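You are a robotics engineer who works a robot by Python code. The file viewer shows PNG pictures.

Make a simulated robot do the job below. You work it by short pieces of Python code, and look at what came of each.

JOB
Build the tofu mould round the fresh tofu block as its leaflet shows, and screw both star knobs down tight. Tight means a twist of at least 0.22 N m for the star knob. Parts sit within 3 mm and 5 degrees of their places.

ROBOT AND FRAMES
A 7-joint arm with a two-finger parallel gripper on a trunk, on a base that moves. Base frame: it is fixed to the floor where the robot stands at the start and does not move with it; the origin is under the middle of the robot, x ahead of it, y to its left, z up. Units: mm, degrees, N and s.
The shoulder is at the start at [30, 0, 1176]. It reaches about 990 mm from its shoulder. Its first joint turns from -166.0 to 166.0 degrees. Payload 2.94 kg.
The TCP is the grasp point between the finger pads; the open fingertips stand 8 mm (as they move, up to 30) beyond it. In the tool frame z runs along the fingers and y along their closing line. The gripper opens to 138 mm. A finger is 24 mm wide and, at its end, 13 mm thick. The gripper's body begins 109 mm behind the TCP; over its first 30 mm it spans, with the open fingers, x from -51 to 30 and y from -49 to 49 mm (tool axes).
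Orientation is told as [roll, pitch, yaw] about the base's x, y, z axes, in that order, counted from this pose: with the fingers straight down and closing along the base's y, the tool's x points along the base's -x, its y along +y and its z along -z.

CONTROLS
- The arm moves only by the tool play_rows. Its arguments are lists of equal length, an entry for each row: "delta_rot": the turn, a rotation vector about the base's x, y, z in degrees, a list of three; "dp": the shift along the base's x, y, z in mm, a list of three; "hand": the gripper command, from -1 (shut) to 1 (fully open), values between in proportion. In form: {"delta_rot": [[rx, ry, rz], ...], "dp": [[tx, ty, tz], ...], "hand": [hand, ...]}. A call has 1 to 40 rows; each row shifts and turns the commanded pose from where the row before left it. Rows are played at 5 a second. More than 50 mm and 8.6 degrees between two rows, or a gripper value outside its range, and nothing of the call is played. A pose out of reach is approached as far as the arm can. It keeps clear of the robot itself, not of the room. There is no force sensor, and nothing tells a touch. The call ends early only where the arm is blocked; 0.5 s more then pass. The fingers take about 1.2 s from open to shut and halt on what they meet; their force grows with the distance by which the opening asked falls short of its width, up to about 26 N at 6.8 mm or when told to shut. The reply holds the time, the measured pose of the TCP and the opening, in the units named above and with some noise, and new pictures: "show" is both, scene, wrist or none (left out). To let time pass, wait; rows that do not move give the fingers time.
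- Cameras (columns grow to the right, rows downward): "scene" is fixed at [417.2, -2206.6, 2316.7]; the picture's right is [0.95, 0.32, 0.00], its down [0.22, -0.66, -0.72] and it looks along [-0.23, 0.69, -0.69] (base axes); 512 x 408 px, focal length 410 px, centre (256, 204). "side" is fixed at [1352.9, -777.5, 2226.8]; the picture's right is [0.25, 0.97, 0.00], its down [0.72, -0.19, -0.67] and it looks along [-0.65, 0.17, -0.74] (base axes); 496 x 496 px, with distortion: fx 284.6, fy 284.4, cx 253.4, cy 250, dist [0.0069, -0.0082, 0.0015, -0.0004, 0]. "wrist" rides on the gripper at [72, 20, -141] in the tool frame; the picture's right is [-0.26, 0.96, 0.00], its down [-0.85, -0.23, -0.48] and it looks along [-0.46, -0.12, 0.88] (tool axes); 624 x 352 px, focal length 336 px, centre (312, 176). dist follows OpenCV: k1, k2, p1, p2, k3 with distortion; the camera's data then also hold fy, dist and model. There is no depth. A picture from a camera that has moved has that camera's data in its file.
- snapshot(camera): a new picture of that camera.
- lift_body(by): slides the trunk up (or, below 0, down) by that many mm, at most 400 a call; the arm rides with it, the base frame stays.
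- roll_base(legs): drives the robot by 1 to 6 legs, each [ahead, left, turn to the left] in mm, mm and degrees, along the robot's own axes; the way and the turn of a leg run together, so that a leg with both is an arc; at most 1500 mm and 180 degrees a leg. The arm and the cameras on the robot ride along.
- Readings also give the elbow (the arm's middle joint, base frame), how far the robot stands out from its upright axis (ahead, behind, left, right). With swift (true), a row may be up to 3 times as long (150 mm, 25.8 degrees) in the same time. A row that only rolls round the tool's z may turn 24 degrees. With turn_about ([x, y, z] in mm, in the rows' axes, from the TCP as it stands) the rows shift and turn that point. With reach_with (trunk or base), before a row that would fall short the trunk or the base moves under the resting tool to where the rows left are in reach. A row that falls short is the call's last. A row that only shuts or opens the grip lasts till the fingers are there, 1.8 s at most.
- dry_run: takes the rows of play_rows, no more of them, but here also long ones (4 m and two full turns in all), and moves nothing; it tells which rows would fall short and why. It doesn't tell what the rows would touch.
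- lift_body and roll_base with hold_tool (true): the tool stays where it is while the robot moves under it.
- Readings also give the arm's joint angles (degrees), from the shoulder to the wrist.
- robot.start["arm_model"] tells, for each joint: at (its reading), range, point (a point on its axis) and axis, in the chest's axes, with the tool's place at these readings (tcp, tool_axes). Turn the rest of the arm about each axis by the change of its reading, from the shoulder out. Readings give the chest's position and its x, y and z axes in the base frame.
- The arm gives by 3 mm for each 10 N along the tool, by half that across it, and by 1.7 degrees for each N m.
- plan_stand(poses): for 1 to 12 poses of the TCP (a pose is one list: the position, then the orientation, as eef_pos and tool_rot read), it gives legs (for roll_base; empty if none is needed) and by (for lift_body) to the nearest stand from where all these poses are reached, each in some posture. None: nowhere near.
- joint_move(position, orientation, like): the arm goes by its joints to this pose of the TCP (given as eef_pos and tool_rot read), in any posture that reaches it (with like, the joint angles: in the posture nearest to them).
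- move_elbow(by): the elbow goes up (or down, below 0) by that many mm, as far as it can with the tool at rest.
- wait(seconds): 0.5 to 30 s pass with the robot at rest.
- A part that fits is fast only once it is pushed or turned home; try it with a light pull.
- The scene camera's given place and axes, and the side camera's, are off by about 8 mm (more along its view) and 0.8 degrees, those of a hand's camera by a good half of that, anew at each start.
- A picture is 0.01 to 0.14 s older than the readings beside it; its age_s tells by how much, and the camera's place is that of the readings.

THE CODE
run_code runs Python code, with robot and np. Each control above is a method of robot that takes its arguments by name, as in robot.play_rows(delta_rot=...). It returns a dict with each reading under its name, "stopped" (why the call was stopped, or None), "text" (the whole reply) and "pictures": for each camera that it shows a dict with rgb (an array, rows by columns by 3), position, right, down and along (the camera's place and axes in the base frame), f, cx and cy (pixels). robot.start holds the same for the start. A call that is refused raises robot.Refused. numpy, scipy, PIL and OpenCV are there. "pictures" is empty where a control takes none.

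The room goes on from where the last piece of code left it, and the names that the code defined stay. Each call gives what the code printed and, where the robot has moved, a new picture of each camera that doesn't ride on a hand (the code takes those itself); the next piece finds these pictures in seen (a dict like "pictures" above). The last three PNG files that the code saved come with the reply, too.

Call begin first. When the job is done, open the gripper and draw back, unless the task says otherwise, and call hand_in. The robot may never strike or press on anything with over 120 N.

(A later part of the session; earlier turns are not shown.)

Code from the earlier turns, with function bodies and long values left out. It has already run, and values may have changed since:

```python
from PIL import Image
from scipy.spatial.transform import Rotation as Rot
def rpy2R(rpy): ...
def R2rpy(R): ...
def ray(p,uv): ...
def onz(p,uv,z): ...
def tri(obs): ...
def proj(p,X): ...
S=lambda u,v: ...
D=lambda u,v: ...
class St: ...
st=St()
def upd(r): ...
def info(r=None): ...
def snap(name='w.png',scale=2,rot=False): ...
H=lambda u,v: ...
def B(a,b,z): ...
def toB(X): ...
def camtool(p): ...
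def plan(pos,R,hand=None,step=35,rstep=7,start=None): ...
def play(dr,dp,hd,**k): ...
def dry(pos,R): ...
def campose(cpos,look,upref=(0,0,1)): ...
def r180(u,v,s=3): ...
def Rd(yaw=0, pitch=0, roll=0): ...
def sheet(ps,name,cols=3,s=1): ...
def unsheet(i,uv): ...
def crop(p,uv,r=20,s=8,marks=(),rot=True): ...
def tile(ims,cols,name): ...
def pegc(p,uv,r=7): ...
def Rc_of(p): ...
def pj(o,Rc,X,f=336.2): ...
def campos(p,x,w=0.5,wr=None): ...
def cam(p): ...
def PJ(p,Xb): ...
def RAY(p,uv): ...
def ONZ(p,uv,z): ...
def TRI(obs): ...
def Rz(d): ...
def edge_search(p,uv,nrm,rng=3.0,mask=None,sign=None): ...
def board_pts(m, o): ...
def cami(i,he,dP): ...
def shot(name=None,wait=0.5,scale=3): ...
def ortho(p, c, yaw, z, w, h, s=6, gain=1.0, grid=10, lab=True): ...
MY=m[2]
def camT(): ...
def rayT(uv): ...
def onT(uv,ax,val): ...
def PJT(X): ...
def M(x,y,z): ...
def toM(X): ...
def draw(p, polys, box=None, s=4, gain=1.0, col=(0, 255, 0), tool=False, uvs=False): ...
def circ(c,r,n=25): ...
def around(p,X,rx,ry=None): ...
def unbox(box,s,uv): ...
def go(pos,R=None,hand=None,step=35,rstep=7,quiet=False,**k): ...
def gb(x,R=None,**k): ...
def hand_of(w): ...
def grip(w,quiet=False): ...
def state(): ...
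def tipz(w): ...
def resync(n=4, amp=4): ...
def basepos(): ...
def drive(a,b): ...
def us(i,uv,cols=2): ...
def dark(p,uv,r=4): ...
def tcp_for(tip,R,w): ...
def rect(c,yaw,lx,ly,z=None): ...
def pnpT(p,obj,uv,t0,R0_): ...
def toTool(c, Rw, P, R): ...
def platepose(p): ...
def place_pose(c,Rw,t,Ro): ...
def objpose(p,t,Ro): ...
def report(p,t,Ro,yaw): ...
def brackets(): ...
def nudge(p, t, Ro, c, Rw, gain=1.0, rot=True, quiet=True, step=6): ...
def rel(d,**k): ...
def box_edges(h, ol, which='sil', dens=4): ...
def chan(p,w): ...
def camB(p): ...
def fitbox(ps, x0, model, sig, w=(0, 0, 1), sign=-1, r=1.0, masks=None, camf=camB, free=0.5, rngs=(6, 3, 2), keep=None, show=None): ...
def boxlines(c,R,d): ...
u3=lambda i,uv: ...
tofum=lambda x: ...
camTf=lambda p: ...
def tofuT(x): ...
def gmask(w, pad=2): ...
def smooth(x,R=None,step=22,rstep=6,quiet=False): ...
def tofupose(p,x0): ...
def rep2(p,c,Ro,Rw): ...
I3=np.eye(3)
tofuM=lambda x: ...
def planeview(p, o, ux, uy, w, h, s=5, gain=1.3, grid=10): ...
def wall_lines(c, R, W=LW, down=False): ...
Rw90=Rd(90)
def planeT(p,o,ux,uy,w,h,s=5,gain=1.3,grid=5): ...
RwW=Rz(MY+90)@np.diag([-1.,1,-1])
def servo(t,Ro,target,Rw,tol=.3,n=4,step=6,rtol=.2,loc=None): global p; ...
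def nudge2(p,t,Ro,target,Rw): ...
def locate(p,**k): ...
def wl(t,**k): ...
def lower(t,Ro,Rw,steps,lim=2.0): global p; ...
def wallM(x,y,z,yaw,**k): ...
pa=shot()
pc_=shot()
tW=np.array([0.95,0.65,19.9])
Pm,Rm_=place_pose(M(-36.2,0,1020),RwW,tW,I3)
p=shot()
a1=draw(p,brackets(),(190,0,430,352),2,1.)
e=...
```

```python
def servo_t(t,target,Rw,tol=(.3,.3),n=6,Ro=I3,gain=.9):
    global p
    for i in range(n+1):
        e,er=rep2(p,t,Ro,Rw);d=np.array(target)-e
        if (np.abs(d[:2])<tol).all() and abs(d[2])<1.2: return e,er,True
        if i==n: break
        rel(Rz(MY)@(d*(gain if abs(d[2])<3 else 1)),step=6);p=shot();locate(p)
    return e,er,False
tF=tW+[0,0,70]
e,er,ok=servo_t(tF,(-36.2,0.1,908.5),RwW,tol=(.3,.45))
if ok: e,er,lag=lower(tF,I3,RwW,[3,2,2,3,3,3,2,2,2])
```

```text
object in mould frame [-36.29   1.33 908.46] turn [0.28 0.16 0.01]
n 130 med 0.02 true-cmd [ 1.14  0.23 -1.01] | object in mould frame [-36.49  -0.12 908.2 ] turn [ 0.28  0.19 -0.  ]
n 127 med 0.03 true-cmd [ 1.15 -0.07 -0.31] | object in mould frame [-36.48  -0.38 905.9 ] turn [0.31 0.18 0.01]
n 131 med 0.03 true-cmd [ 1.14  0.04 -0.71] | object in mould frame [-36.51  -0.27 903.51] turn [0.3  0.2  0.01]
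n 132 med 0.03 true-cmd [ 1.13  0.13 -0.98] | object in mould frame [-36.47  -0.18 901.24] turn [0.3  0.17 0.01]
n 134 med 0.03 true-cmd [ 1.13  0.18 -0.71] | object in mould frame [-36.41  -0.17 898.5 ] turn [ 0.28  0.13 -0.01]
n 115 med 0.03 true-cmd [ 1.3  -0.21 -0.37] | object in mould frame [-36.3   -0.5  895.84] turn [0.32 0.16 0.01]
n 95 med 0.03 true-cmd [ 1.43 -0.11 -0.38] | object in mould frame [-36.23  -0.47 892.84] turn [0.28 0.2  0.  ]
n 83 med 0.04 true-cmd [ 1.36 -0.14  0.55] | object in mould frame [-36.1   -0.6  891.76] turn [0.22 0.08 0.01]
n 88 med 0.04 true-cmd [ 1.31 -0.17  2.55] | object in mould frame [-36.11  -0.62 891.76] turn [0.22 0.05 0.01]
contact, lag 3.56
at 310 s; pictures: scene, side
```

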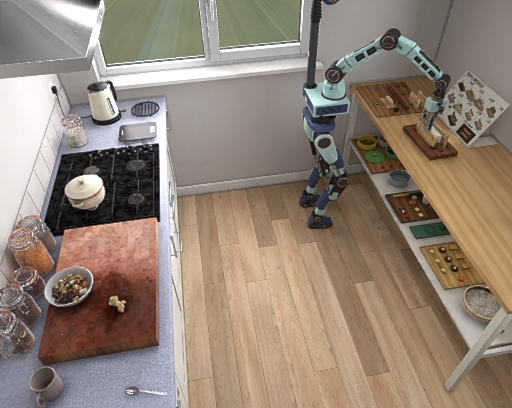

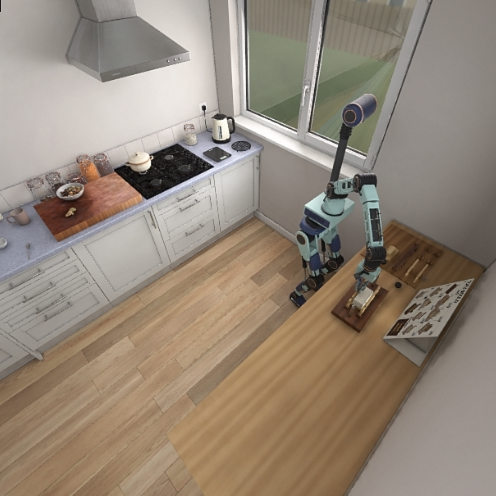

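```python
for uv in [(245,590),(145,575),(300,785),(232,780),(665,490),(750,465),(680,690)]:
    print(onT(unbox((190,0),4,uv),0,13),end=' ')
print()
e,er,lag=lower(tF,I3,RwW,[1.5],lim=9)
rel((0,0,4.5),step=2)
grip(28)
rel((0,0,40),step=15)
gb((590,-339,1070))
gb((612,-339,1070),hand=1)
mv=[]
p=shot();locate(p);mv.append(p)
gb((612,-339,1060),Rd(MY+15,20),rstep=8)
p=shot();locate(p);mv.append(p)
def oM(p,z,w=210,h=100,s=7,g=1.1,c=(0,0)): return planeview(p,M(c[0],c[1],z),Rz(MY)@[0,-1,0],Rz(MY)@[1,0,0],w,h,s,g)
tile([oM(q,962) for q in mv],1,'o.png')
```

```text
[ 13.    19.64 -50.2 ] [ 13.    27.03 -55.32] [ 13.    19.57 -11.62] [ 13.    26.32 -16.64] [ 13.   -17.99 -51.03] [ 13.   -25.82 -51.91] [ 13.   -24.67 -12.04] 
n 74 med 0.08 true-cmd [ 0.93 -0.55  4.08] | object in mould frame [-36.17  -0.91 891.79] turn [ 0.26 -0.17  0.01]
grip asked 28 is 28.0 err [-0.07  0.31 -1.12]
to [ 590. -339. 1070.] err [ 0.67 -2.14  0.7 ] rot [-0.11  0.27 -0.06] g 28.0 q [37.9, 38.7, -1.4, 72.2, 1.0, 69.2, -132.3]
to [ 612. -339. 1070.] err [-0.04 -1.47 -1.1 ] rot [-0.    0.18 -0.06] g 137.8 q [36.9, 41.7, -1.0, 67.2, 0.9, 71.2, -130.9]
n 141 med 0.04 true-cmd [ 0.26 -0.15 -1.11] | to [ 612. -339. 1060.] err [ 0.81 -0.57  0.1 ] rot [ 0.15  0.15 -0.19] g 137.8 q [22.1, 57.0, -22.6, 45.9, 2.6, 91.5, -54.9]
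n 208 med 0.08 true-cmd [ 0.41 -0.44 -0.6 ] |
at 318 s; pictures: scene, side, o.png
```

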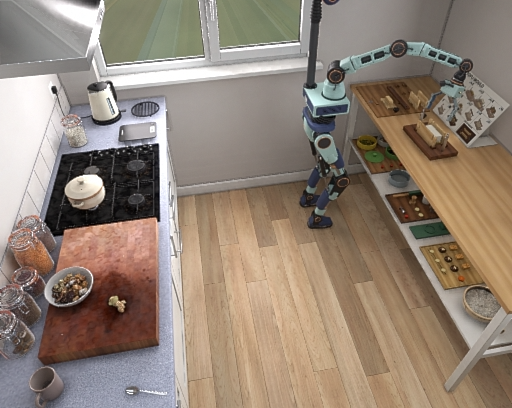

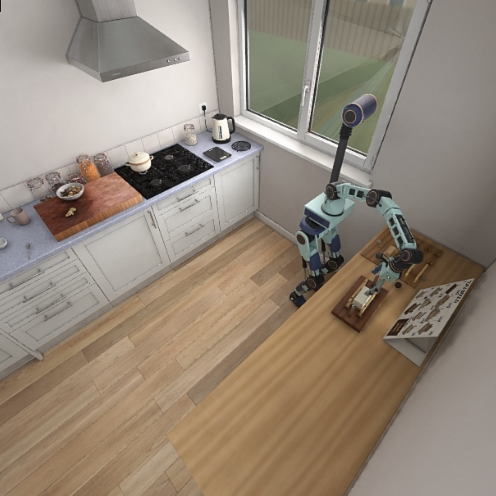

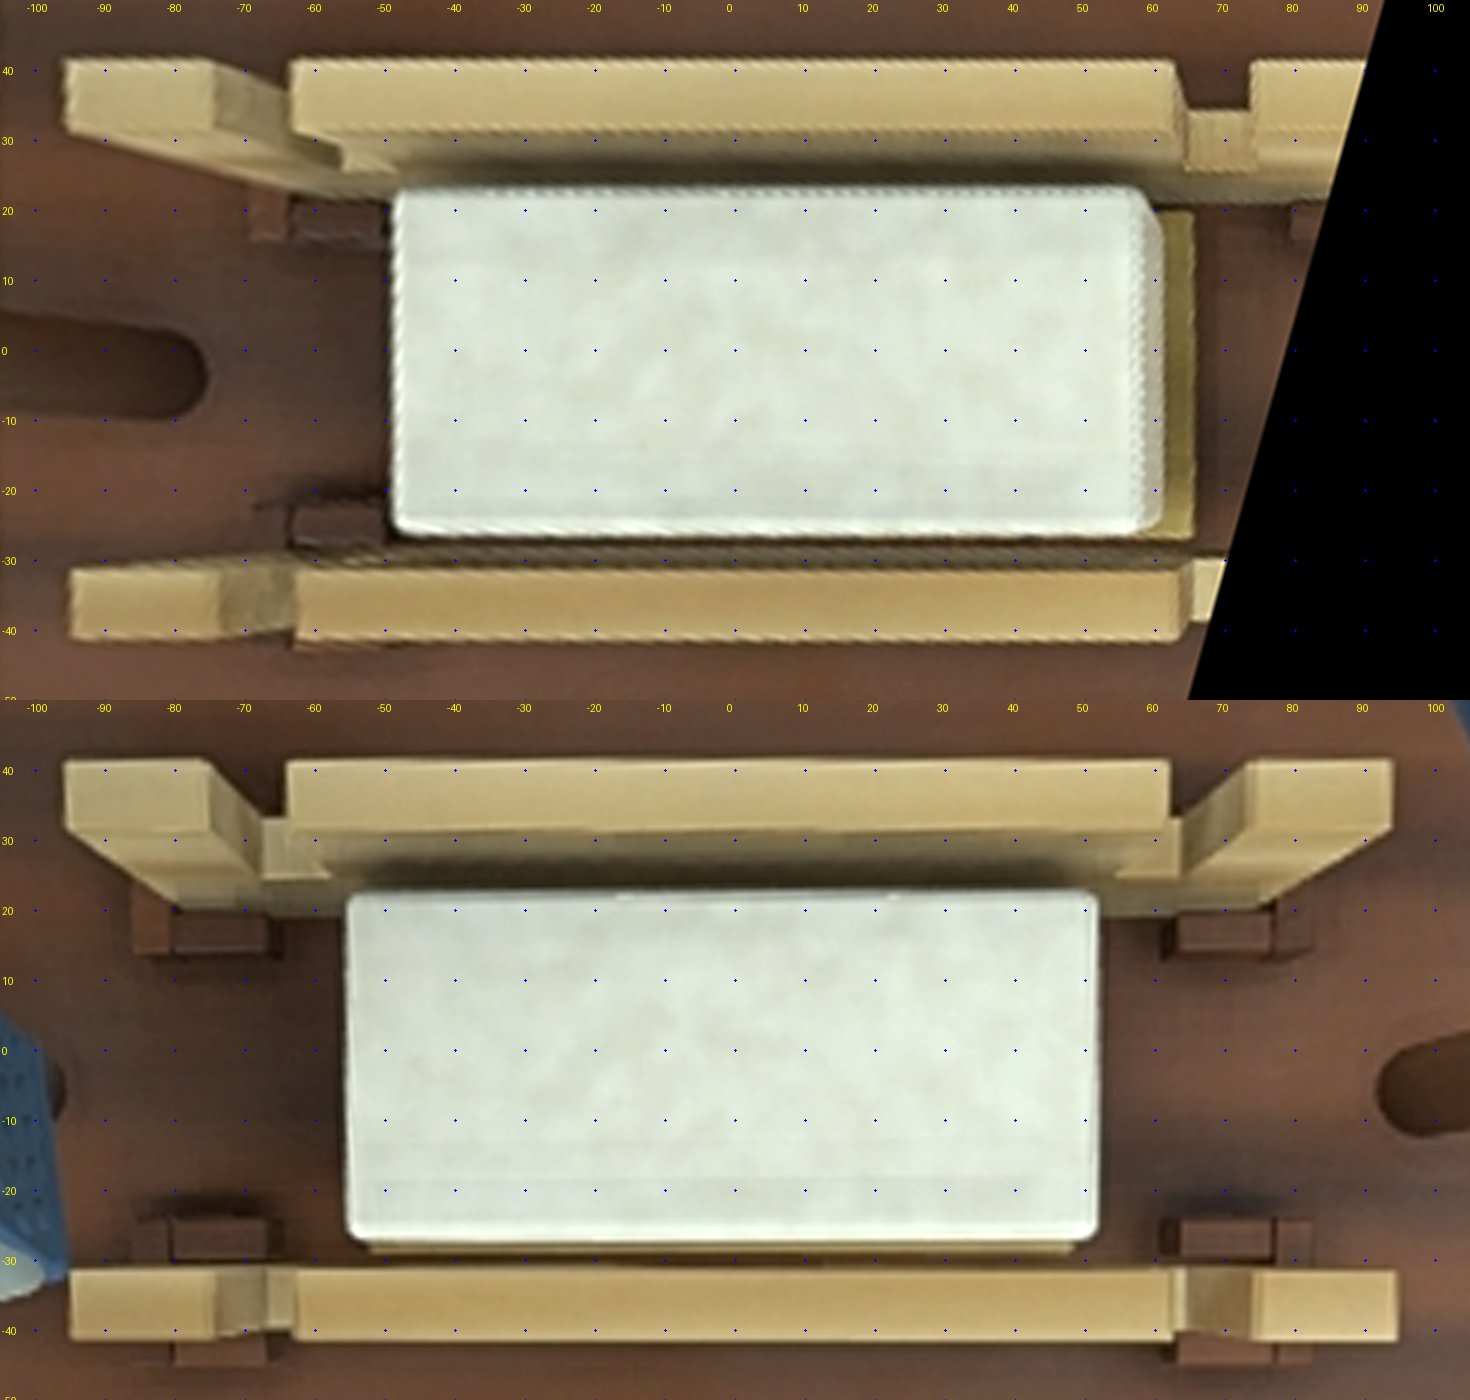

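```python
EW=dict(L=115,H=70,T=10.0,n0=30.3,n1=41.9,nd=35)
gb((600,-300,1090),Rd(15,0),hand=hand_of(32))
gb((660,0,1060),Rd(70,0))
gb((699,59.3,1000),Rw90)
gb((699,59.3,985));resync()
gb((699,59.3,958),step=8)
p=shot()
tile([planeT(p,(0,0.58,19.5),(-1,0,0),(0,1,0),140,26,10,1.3,5)],1,'o.png')
```

```text
to [ 600. -300. 1090.] err [ 0.82 -0.34 -1.3 ] rot [ 0.39  0.1  -0.3 ] g 31.9 q [23.3, 36.3, -18.8, 74.9, 11.7, 70.9, -57.0]
to [ 660.    0. 1060.] err [-0.35 -2.18 -0.9 ] rot [-0.18  0.38 -0.1 ] g 31.9 q [0.5, 30.3, -3.7, 88.4, 1.9, 61.8, -74.3]
to [ 699.    59.3 1000. ] err [ 0.77 -0.25 -1.  ] rot [-0.1  0.3 -0.2] g 31.9 q [-1.9, 40.2, 1.8, 81.9, -1.5, 58.2, -85.6]
to [699.   59.3 985. ] err [-0.23 -1.64  0.6 ] rot [ 0.   0.2 -0.2] g 31.9 q [-1.8, 41.3, 1.8, 82.6, -1.5, 56.2, -85.6]
resync [ 0.31 -0.81 -0.43] [ 0.    0.25 -0.22] sd [0.49 0.76 0.63]
to [699.   59.3 958. ] err [-0.59 -0.64 -0.6 ] rot [0.   0.05 0.02] g 31.9 q [-1.7, 43.4, 2.0, 83.6, -1.8, 53.2, -85.3]
at 327 s; pictures: scene, side, o.png
```

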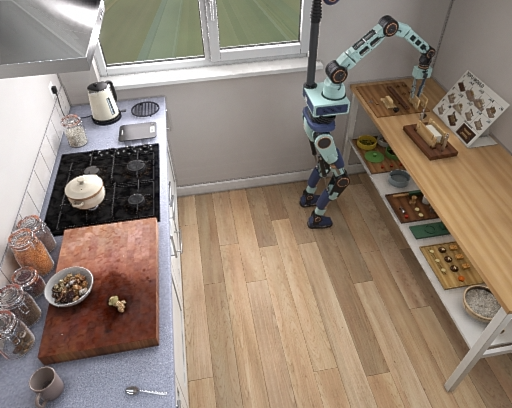

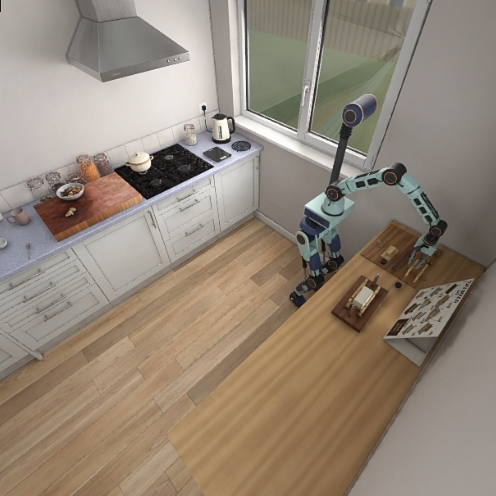

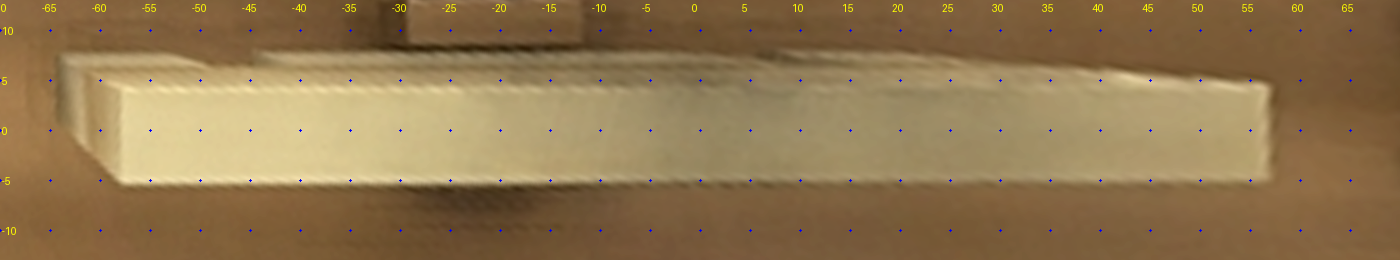

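```python
rel((0.5,0,0))
grip(16);grip(2)
pa=shot()
smooth(toB(st.cpos)+[0,0,28],step=8)
smooth((660,20,1060),step=20)
smooth((600,-150,1110),Rd(40),step=30)
Re=Rd(MY)
smooth(M(0,-68.2,1110),Re,step=30)
pc_=shot()
tile([planeT(q,(0,0.58,19.5),(-1,0,0),(0,1,0),140,26,10,g,5) for q,g in ((pa,1.3),(pc_,1.1))],1,'o.png')
RwE=Rz(MY)@np.diag([-1.,1,-1])
smooth(M(0,-68.2,1062),Re,step=15)
p=shot();locate(p)
LWM=wallM(36.5,0.7,962.3,90)+wallM(-36.3,0.1,962.3,90)
Image.fromarray(draw(p,LWM,(60,0,500,352),3,1.)).save('o2.png')
```

```text
grip asked 16 is 15.4 err [-0.87 -0.65 -0.3 ]
grip asked 2 is 10.2 err [-0.92 -0.74 -0.4 ]
to [699.5  59.3 986. ] err [-0.41 -0.44  2.3 ] g 10.2 q [-1.5, 41.1, 2.2, 82.6, -1.9, 56.4, -85.3]
to [ 660.   20. 1060.] err [-0.22 -0.3   0.7 ] g 10.2 q [2.7, 29.8, 2.5, 89.0, -1.5, 61.4, -89.4]
to [ 600. -150. 1110.] err [ 0.1  -0.05  1.1 ] g 10.2 q [11.1, 23.2, -12.4, 91.3, 4.8, 66.1, -64.5]
to [ 615.91 -406.98 1110.  ] err [-0.37 -1.1   1.7 ] g 10.2 q [34.7, 52.0, -19.0, 43.4, 14.6, 86.3, -50.7]
to [ 615.91 -406.98 1062.  ] err [ 0.45 -0.64  1.1 ] g 10.2 q [33.9, 52.5, -18.5, 50.4, 14.5, 78.9, -51.4]
n 114 med 0.04 true-cmd [-0.4  -0.32  0.72] |
at 340 s; pictures: scene, side, o.png, o2.png
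```

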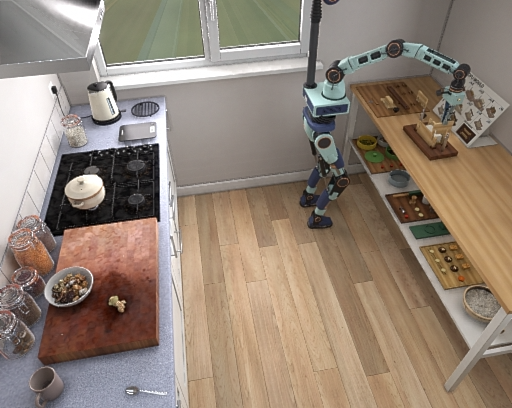

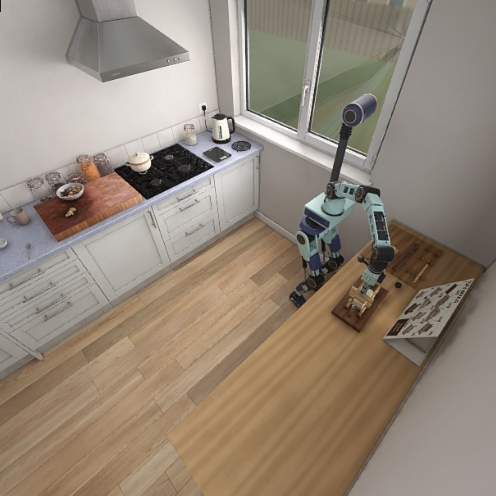

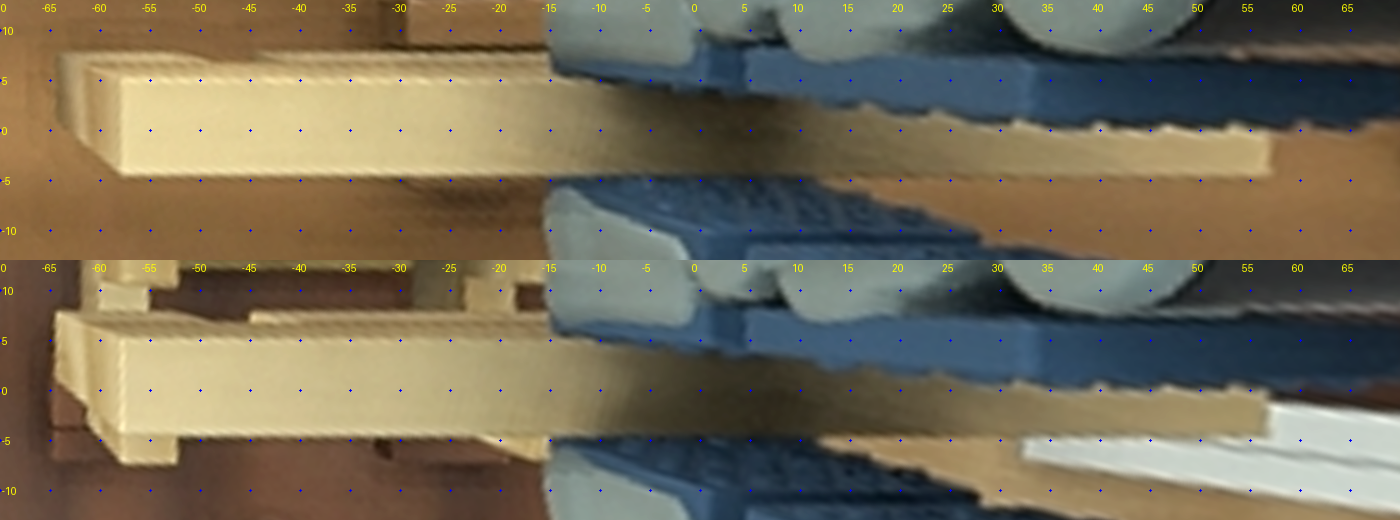

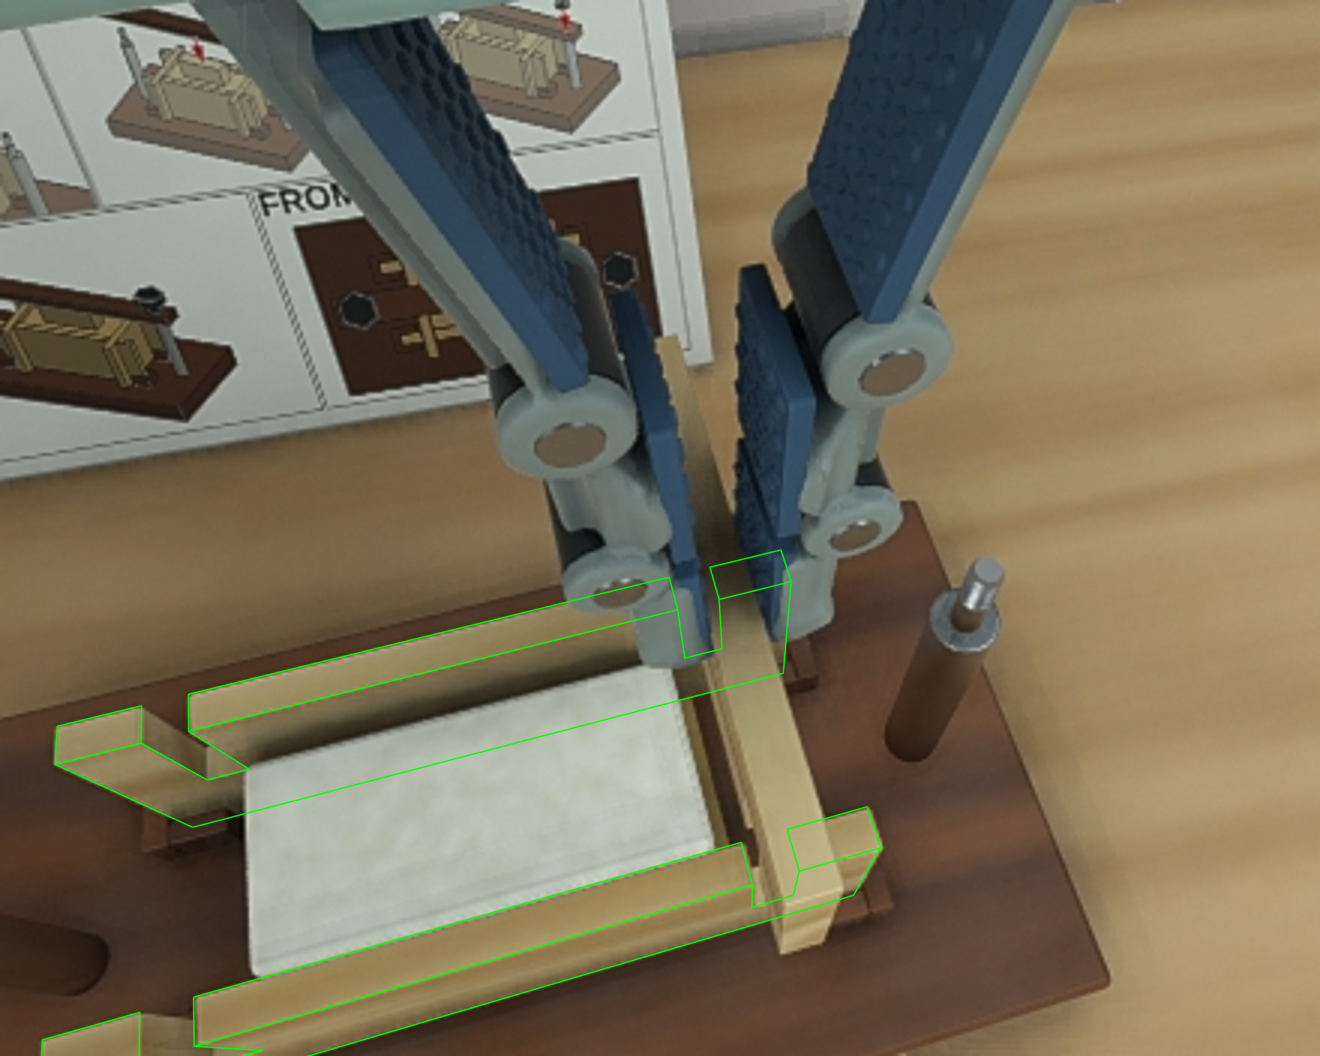

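```python
def seg_edge(p,A,Bp,tool=True,rng=3,n=12,sign=None,w=None,mv=None):
    # measured shift (mm) of a model segment along direction mv (default: perpendicular to it and the ray)
    o,Rc=camT() if tool else camB(p)
    P=np.linspace(A,Bp,n);uv=pj(o,Rc,P);d=(np.array(Bp,float)-A);d/=np.linalg.norm(d)
    t=pj(o,Rc,P+d)-uv;t/=np.linalg.norm(t,axis=1)[:,None];nn=np.stack([-t[:,1],t[:,0]],1)
    k=((pj(o,Rc,P+np.array(mv,float))-uv)*nn).sum(1);nn*=np.sign(k)[:,None];k=np.abs(k)
    e,ok,g=edge_search(chan(p,w) if w else p,uv,nn,rng,None,sign)
    s=((e-uv)*nn).sum(1)/k
    return (round(float(np.median(s[ok])),2),round(float(np.std(s[ok])),2),int(ok.sum())) if ok.any() else None
def ew_meas(p,z=20):
    print('top -y',seg_edge(p,(18,-5,z),(30,-5,z),mv=(0,1,0)),seg_edge(p,(40,-5,z),(54,-5,z),mv=(0,1,0)),seg_edge(p,(-30,-5,z),(-54,-5,z),mv=(0,1,0)),
     'foot +y',seg_edge(p,(-8,5,z+70),(27,5,z+70),mv=(0,1,0),sign=-1,w=(0,1,0)),seg_edge(p,(46,5,z+70),(55,5,z+70),mv=(0,1,0),sign=-1,w=(0,1,0)),
     'foot end',seg_edge(p,(57.5,-2,z+70),(57.5,3,z+70),mv=(1,0,0),sign=-1,w=(0,1,0)),'far top',seg_edge(p,(-57.5,-3,z),(-57.5,-1,z),mv=(1,0,0)))
ew_meas(pa);ew_meas(pc_);ew_meas(p)
```

```text
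top -y (0.93, 0.02, 12) (0.99, 0.01, 12) (1.01, 0.09, 12) foot +y (-0.37, 0.08, 12) (-0.38, 0.03, 12) foot end (-1.2, 0.27, 11) far top (0.13, 0.02, 12)
top -y (0.83, 0.64, 12) (0.89, 0.08, 12) (0.71, 0.16, 12) foot +y (-0.24, 0.54, 12) (1.26, 0.67, 9) foot end (0.44, 0.02, 12) far top (0.2, 0.02, 12)
top -y (0.86, 0.03, 12) (0.98, 0.14, 12) (0.64, 0.24, 12) foot +y (-0.22, 0.04, 12) (-0.16, 0.86, 11) foot end (0.42, 0.01, 12) far top (0.22, 0.31, 12)
at 340 s; pictures: none, as the robot has not moved
```

```python
RoE=Rot.from_euler('x',0.94,degrees=True).as_matrix();tE=np.array([0.35,-0.25,90.0])
RwE=Rz(MY+0.3)@np.diag([-1.,1,-1])
rep2(p,tE,RoE,RwE)
nudge(p,tE,RoE,M(0.1,-68.3,966),RwE);p=shot();locate(p)
e,er,ok=servo_t(tE,(0.1,-68.3,950),RwE,tol=(.6,.6),Ro=RoE)
e,er,ok=servo_t(tE,(0.1,-68.3,931),RwE,tol=(.3,.3),Ro=RoE)
ew_meas(p)
Image.fromarray(draw(p,LWM,(200,120,420,352),4,1.)).save('o2.png')
```

```text
object in mould frame [ -1.06 -69.05 972.72] turn [-1.14  0.18 -0.27]
n 115 med 0.03 true-cmd [-0.34  0.13  0.61] | object in mould frame [  0.22 -67.68 965.9 ] turn [ 0.11 -0.03  0.2 ]
n 102 med 0.04 true-cmd [-0.42  0.31  1.05] | object in mould frame [  0.06 -68.07 950.44] turn [ 0.15 -0.04  0.2 ]
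object in mould frame [  0.06 -68.07 950.44] turn [ 0.15 -0.04  0.2 ]
n 67 med 0.03 true-cmd [-0.64  0.02  0.42] | object in mould frame [ -0.13 -68.63 930.36] turn [ 0.11 -0.05  0.17]
n 67 med 0.03 true-cmd [-0.87 -0.29 -0.16] | object in mould frame [ -0.17 -68.62 930.36] turn [ 0.11 -0.05  0.18]
n 68 med 0.03 true-cmd [0.29 0.16 0.08] | object in mould frame [  1.2  -67.91 931.18] turn [ 0.14 -0.01  0.17]
n 68 med 0.05 true-cmd [-0.49  0.29  0.29] | object in mould frame [ -0.6  -68.08 931.23] turn [0.15 0.01 0.19]
n 69 med 0.04 true-cmd [-0.34  0.37  0.28] | object in mould frame [  0.29 -68.26 931.02] turn [ 0.11 -0.05  0.19]
top -y (0.86, 0.03, 12) (1.1, 0.09, 12) (0.94, 0.18, 12) foot +y (-0.19, 0.13, 12) (-0.14, 0.08, 12) foot end (0.41, 0.01, 12) far top (0.37, 0.03, 12)
at 349 s; pictures: scene, side, o2.png
```

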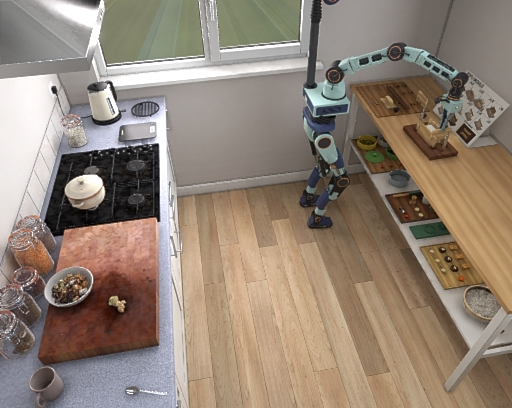

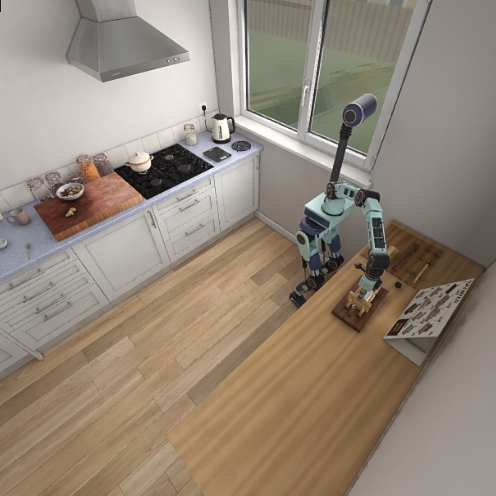

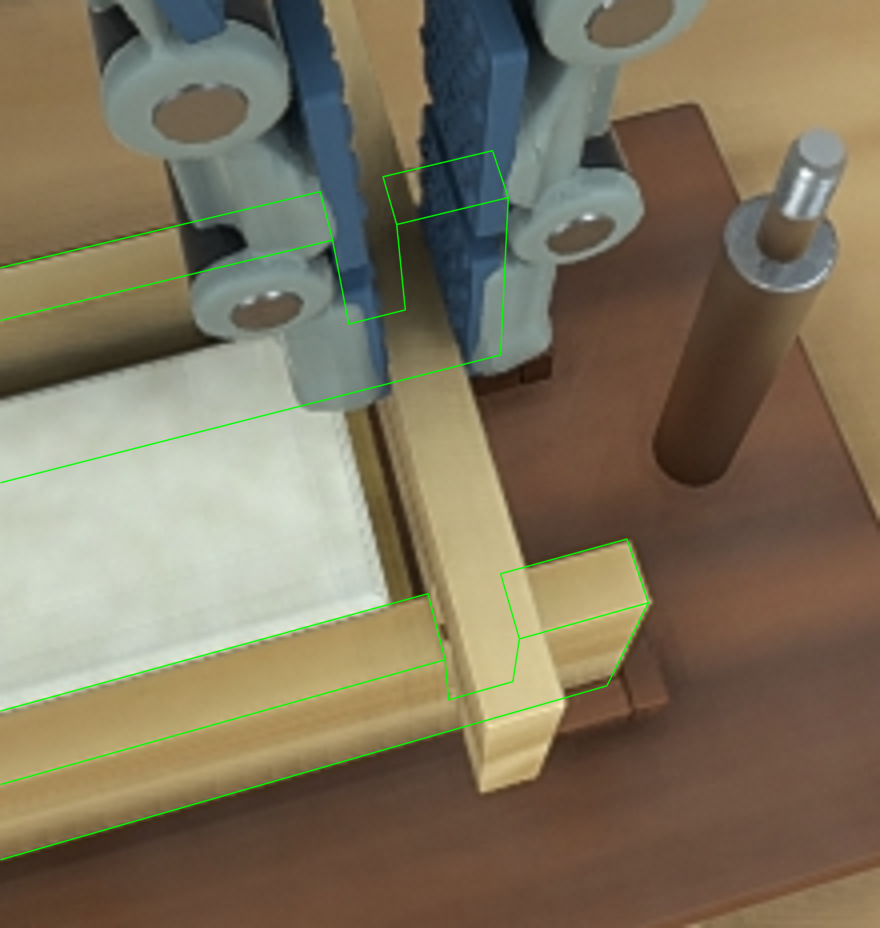

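```python
e,er,lag=lower(tE,RoE,RwE,[3,2,2,3,5,5,5,5,4,3,2,2,2])
```

```text
n 68 med 0.04 true-cmd [-0.15 -0.    0.63] | object in mould frame [  0.47 -68.53 928.36] turn [ 0.18 -0.06  0.21]
n 70 med 0.03 true-cmd [-0.54 -0.82  0.86] | object in mould frame [  0.05 -69.34 926.59] turn [ 0.17 -0.08  0.2 ]
n 68 med 0.04 true-cmd [-0.56 -0.15  0.3 ] | object in mould frame [  0.05 -68.73 924.03] turn [ 0.13 -0.06  0.2 ]
n 66 med 0.04 true-cmd [-0.53 -0.31  0.72] | object in mould frame [  0.05 -68.87 921.46] turn [ 0.15 -0.04  0.19]
n 62 med 0.04 true-cmd [-0.6  -0.31  0.56] | object in mould frame [  0.01 -68.93 916.29] turn [ 0.11 -0.07  0.18]
n 53 med 0.05 true-cmd [-0.34 -0.58  0.06] | object in mould frame [  0.2  -69.16 910.79] turn [ 0.14 -0.03  0.2 ]
n 42 med 0.05 true-cmd [-0.21 -0.52 -0.05] | object in mould frame [  0.35 -69.12 905.69] turn [ 0.13 -0.04  0.2 ]
n 42 med 0.05 true-cmd [-0.51 -0.22  0.06] | object in mould frame [  0.14 -68.87 900.8 ] turn [ 0.09 -0.09  0.2 ]
n 39 med 0.04 true-cmd [-1.3  -0.06  0.93] | object in mould frame [ -0.71 -68.57 897.66] turn [ 0.15 -0.04  0.18]
n 40 med 0.06 true-cmd [-0.56 -0.5  -0.2 ] | object in mould frame [  0.1  -69.07 893.54] turn [ 0.14 -0.1   0.21]
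n 39 med 0.03 true-cmd [-0.12 -0.28  0.43] | object in mould frame [  0.37 -69.07 892.16] turn [0.01 0.01 0.17]
n 39 med 0.03 true-cmd [-0.18 -0.24  2.43] | object in mould frame [  0.32 -69.07 892.16] turn [-0.01  0.01  0.17]
contact, lag 2.15
at 363 s; pictures: scene, side
```

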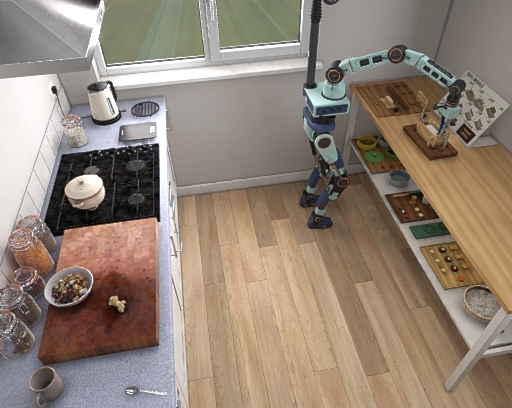

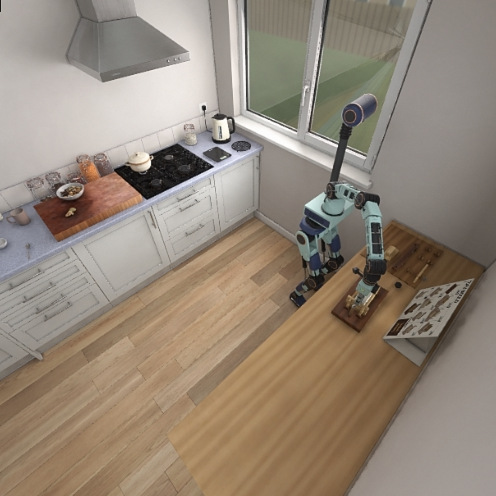

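```python
e,er,lag=lower(tE,RoE,RwE,[2],lim=9)
rel((0,0,4),step=2)
grip(26)
rel((0,0,40),step=15)
gb(M(0,-68,1080))
gb((612,-339,1060),Rd(MY+15,20),hand=1)
p=shot();locate(p)
Image.fromarray(oM(p,962.3,s=6,h=130)).save('o2.png')
gb((600,-300,1090),Rd(15,0),hand=hand_of(32))
gb((680,0,1060),Rd(70,0))
gb((753.8,59.3,1000),Rw90)
gb((753.8,59.3,985));resync()
gb((753.8,59.3,958),step=8)
p=shot()
tile([planeT(p,(0,0.58,19.5),(-1,0,0),(0,1,0),140,26,10,1.3,5)],1,'o.png');ew_meas(p)
```

```text
n 39 med 0.02 true-cmd [-0.16 -0.15  4.33] | object in mould frame [  0.35 -69.1  892.06] turn [-0.09  0.01  0.17]
grip asked 26 is 25.9 err [ 0.53 -0.02  0.58]
to [ 615.89 -406.78 1080.  ] err [-0.42  0.45  0.5 ] rot [-0.25  0.17  0.22] g 25.9 q [34.5, 52.8, -18.9, 47.0, 15.7, 82.7, -52.0]
to [ 612. -339. 1060.] err [-2.69 -0.69 -0.1 ] rot [-0.3   0.01 -0.11] g 138.0 q [21.7, 55.9, -22.4, 48.0, 1.9, 90.0, -54.8]
n 200 med 0.08 true-cmd [-1.49 -0.11 -0.08] | to [ 600. -300. 1090.] err [ 0.37  0.48 -1.  ] rot [-0.1  -0.03 -0.  ] g 32.0 q [22.0, 35.8, -20.4, 76.2, 12.5, 69.9, -57.9]
to [ 680.    0. 1060.] err [-1.6  -0.33 -0.6 ] rot [-0.41  0.04  0.2 ] g 32.0 q [0.5, 32.6, -3.3, 84.5, 1.4, 62.9, -73.9]
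to [ 753.8   59.3 1000. ] err [-1.19  0.41 -0.1 ] rot [ 0.   0.  -0.2] g 32.0 q [-2.8, 48.8, 0.2, 65.9, -0.2, 65.4, -86.6]
to [753.8  59.3 985. ] err [-0.52  1.41  0.8 ] rot [-0.2 -0.2 -0.2] g 32.0 q [-2.8, 49.6, 0.2, 66.9, -0.4, 63.4, -86.5]
resync [-0.71  1.28  0.1 ] [-0.2  -0.25 -0.2 ] sd [0.77 0.85 0.52]
to [753.8  59.3 958. ] err [-0.01 -0.35 -1.  ] rot [-0.   -0.05  0.  ] g 32.0 q [-2.5, 51.7, 0.4, 67.7, -0.6, 60.4, -86.5]
top -y (-0.51, 0.03, 12) (-0.38, 0.01, 12) (-0.34, 0.06, 12) foot +y (-0.49, 0.12, 12) (-0.5, 0.01, 12) foot end (-0.88, 0.05, 12) far top (-0.7, 0.02, 12)
at 378 s; pictures: scene, side, o2.png, o.png
```

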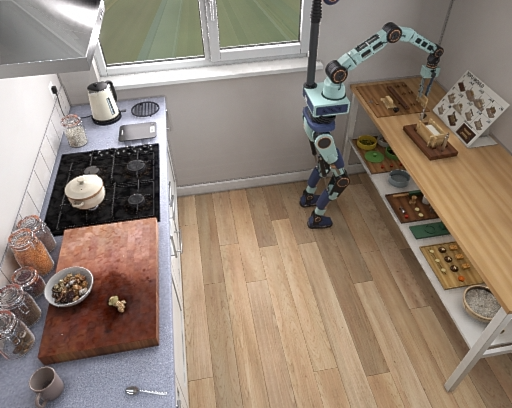

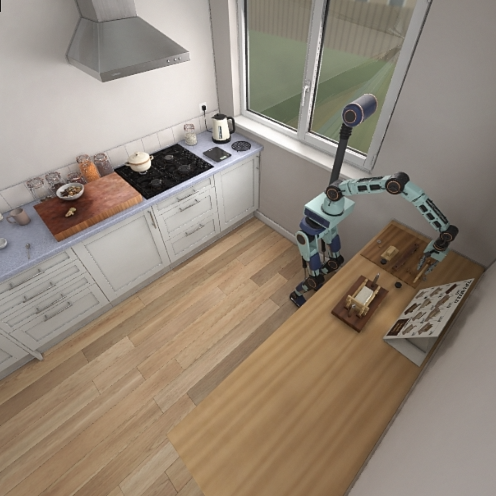

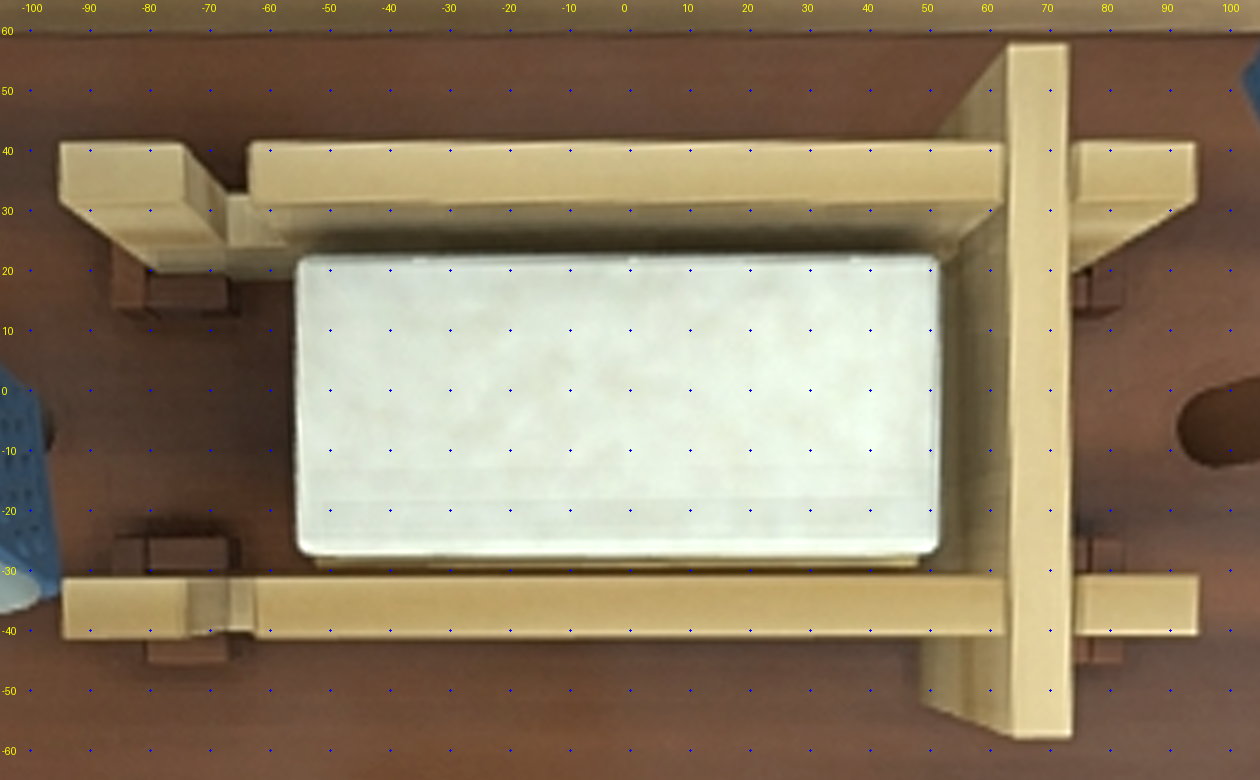

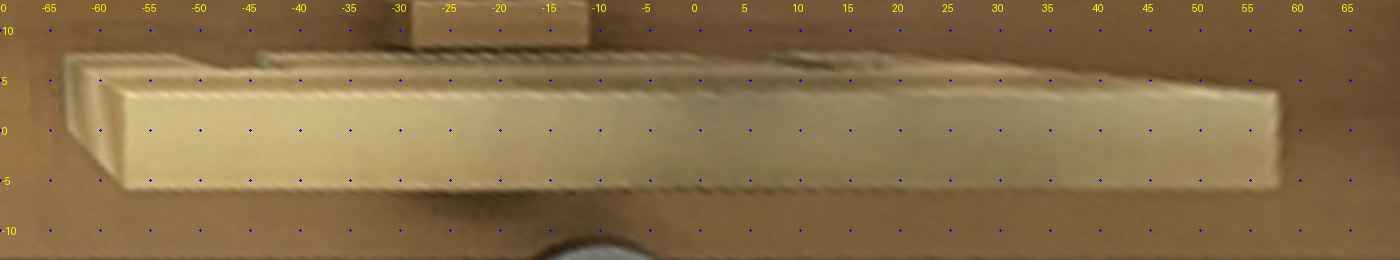

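```python
rel((1.3,0.5,0));p=shot();ew_meas(p)
grip(16);grip(2)
pa=shot();ew_meas(pa)
smooth(toB(st.cpos)+[0,0,28],step=8)
smooth((700,20,1060),step=20)
smooth((610,-150,1110),Rd(40),step=30)
smooth(M(0,68.8,1110),Re,step=30)
smooth(M(0,68.8,1062),Re,step=15)
p=shot();locate(p);print();ew_meas(p)
LWM=wallM(36.4,0.45,962.3,90)+wallM(-36.1,-0.2,962.3,90)
Image.fromarray(draw(p,LWM,(160,40,560,352),3,1.)).save('o2.png')
```

```text
top -y (0.46, 0.03, 12) (0.58, 0.01, 12) (0.6, 0.08, 12) foot +y (0.44, 0.59, 12) (0.49, 0.01, 12) foot end (-1.14, 0.09, 12) far top (-0.9, 0.01, 12)
grip asked 16 is 15.7 err [-0.22 -0.54  0.6 ]
grip asked 2 is 10.2 err [-0.18 -0.45  0.5 ]
top -y (0.78, 0.03, 12) (0.92, 0.01, 12) (1.04, 0.2, 12) foot +y (0.64, 0.12, 12) (0.69, 0.01, 12) foot end (-0.06, 0.09, 12) far top (0.03, 0.02, 12)
to [755.1  59.8 986. ] err [-1.27 -2.02 -0.7 ] g 10.2 q [-2.5, 49.7, 0.6, 66.5, -0.8, 63.6, -86.5]
to [ 700.   20. 1060.] err [-0.09 -0.7  -0.2 ] g 10.2 q [1.5, 35.8, 0.9, 79.1, -0.8, 64.9, -90.1]
to [ 610. -150. 1110.] err [ 0.34 -1.15  0.6 ] g 10.2 q [12.1, 24.7, -11.6, 89.0, 5.5, 67.0, -64.9]
to [ 607.98 -270.21 1110.  ] err [-0.07 -1.25 -0.5 ] g 10.2 q [18.4, 33.9, -21.5, 76.1, 12.4, 72.3, -43.7]
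to [ 607.98 -270.21 1062.  ] err [-0.36 -0.74 -0.1 ] g 10.2 q [18.6, 36.1, -20.6, 80.6, 13.2, 65.8, -44.4]
n 112 med 0.03 true-cmd [-0.64 -0.93 -0.05] | 
top -y (0.74, 0.02, 12) (0.94, 0.21, 12) (0.59, 0.32, 11) foot +y (0.79, 0.05, 12) (0.81, 0.89, 12) foot end (0.57, 0.02, 12) far top (0.04, 0.03, 12)
at 390 s; pictures: scene, side, o2.png
```

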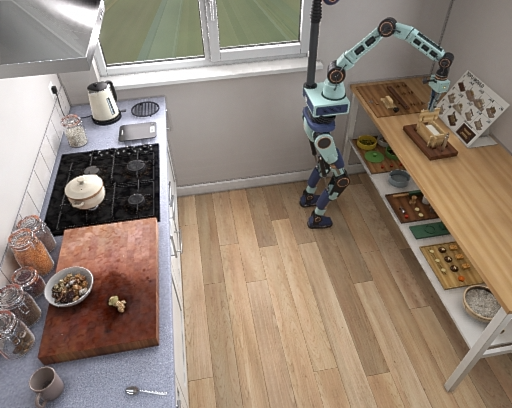

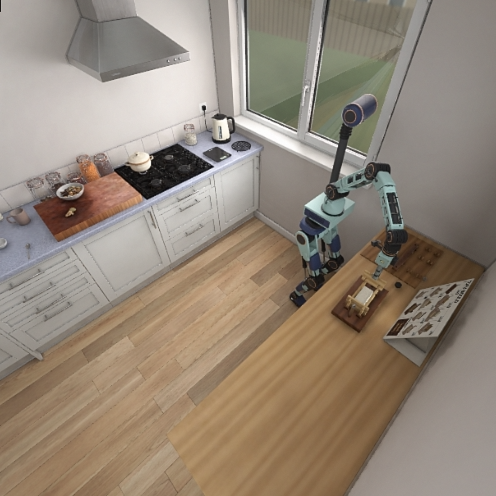

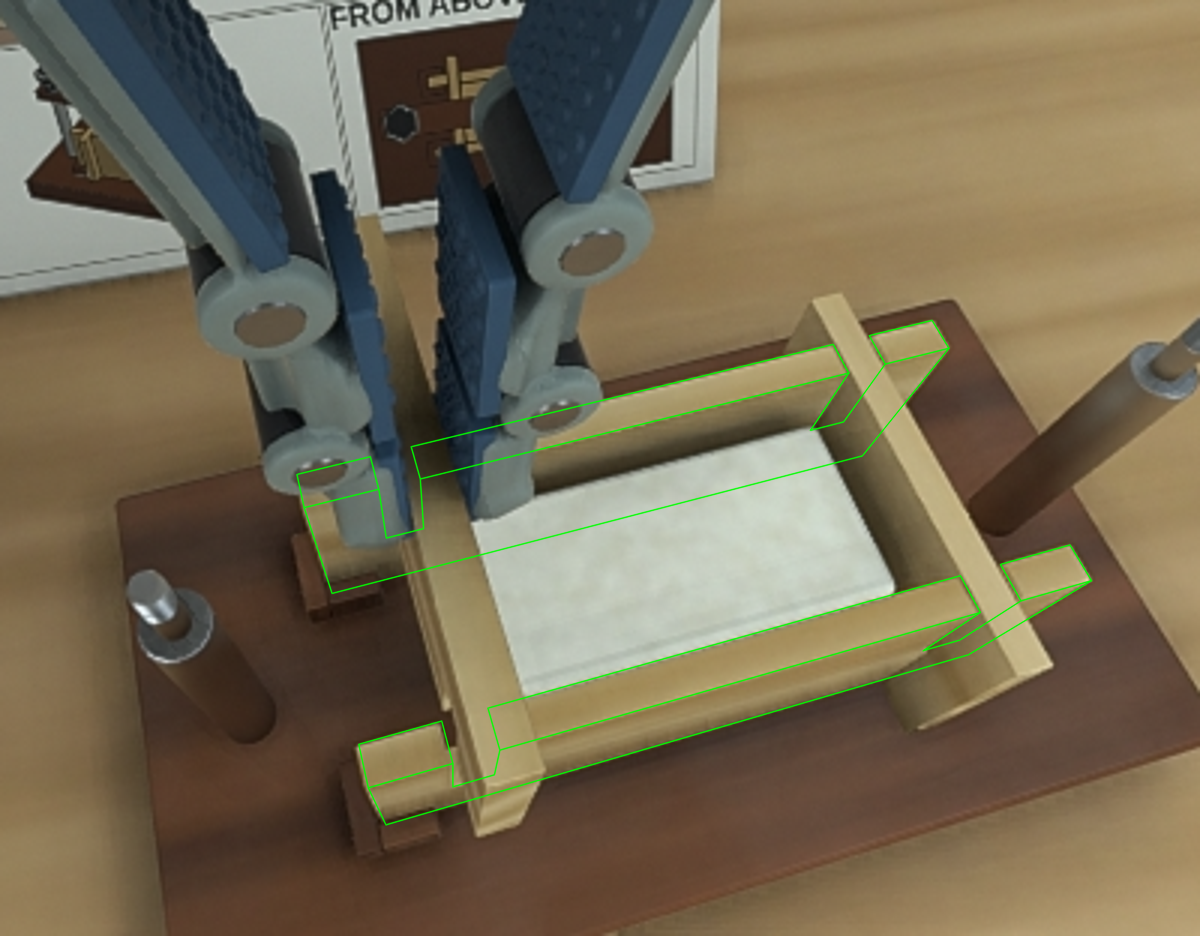

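```python
tE=np.array([0.45,0.8,90.2]);RoE=I3
rep2(p,tE,RoE,RwE)
nudge(p,tE,RoE,M(0.1,68.8,966),RwE);p=shot();locate(p)
e,er,ok=servo_t(tE,(0.1,68.8,950),RwE,tol=(.6,.6),Ro=RoE)
e,er,ok=servo_t(tE,(0.1,68.9,931),RwE,tol=(.35,.35),Ro=RoE,gain=.7)
if ok and abs(er[2])<.45: e,er,lag=lower(tE,RoE,RwE,[3,2,2,3,5,5,5,5,4,3,2,2,2])
```

```text
object in mould frame [ -1.07  68.7  971.75] turn [-0.   -0.04 -0.11]
n 111 med 0.03 true-cmd [-0.56 -1.47  0.08] | object in mould frame [  0.26  68.32 966.14] turn [ 0.04 -0.07 -0.1 ]
n 110 med 0.03 true-cmd [ 0.37 -1.07 -0.04] | object in mould frame [  0.99  69.08 949.87] turn [-0.   -0.03 -0.12]
n 102 med 0.03 true-cmd [-0.26 -1.65 -0.18] | object in mould frame [ -0.36  68.3  949.85] turn [ 0.01 -0.1  -0.1 ]
object in mould frame [ -0.36  68.3  949.85] turn [ 0.01 -0.1  -0.1 ]
n 73 med 0.04 true-cmd [-0.31 -1.59  0.31] | object in mould frame [  0.01  68.97 931.5 ] turn [ 0.01 -0.07 -0.11]
n 73 med 0.04 true-cmd [-0.12 -1.44  0.02] | object in mould frame [  0.19  69.03 928.2 ] turn [-0.03 -0.06 -0.1 ]
n 74 med 0.04 true-cmd [-0.17 -1.64  0.02] | object in mould frame [  0.1   68.93 926.21] turn [ 0.03 -0.04 -0.1 ]
n 72 med 0.04 true-cmd [-0.05 -1.41  0.52] | object in mould frame [  0.2   69.18 924.7 ] turn [ 0.04 -0.03 -0.1 ]
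n 71 med 0.04 true-cmd [-0.   -1.34  0.06] | object in mould frame [  0.26  69.2  921.24] turn [ 0.01 -0.03 -0.13]
n 70 med 0.04 true-cmd [-0.05 -1.46 -0.12] | object in mould frame [  0.25  69.09 916.07] turn [ 0.01 -0.05 -0.1 ]
n 74 med 0.04 true-cmd [ 0.05 -1.45 -0.29] | object in mould frame [  0.32  69.05 910.89] turn [-0.01 -0.03 -0.12]
n 68 med 0.04 true-cmd [ 0.19 -1.57 -0.42] | object in mould frame [  0.47  68.91 905.77] turn [-0.02 -0.05 -0.1 ]
n 63 med 0.04 true-cmd [-0.19 -1.62 -0.5 ] | object in mould frame [  0.08  68.91 900.68] turn [-0.   -0.04 -0.12]
n 63 med 0.03 true-cmd [-0.07 -1.29 -0.6 ] | object in mould frame [  0.19  69.25 896.58] turn [ 0.01 -0.02 -0.12]
n 62 med 0.07 true-cmd [-0.02 -1.33 -0.21] | object in mould frame [  0.23  69.2  893.97] turn [ 0.   -0.02 -0.11]
n 64 med 0.03 true-cmd [-0.17 -1.49 -0.21] | object in mould frame [  0.11  69.11 891.97] turn [ 0.05 -0.04 -0.14]
n 62 med 0.04 true-cmd [ 0.15 -1.45  1.44] | object in mould frame [  0.21  69.04 891.62] turn [-0.01  0.1  -0.1 ]
n 62 med 0.05 true-cmd [ 0.08 -1.28  3.41] | object in mould frame [  0.18  69.09 891.6 ] turn [-0.09  0.08 -0.08]
contact, lag 3.1
at 411 s; pictures: scene, side
```

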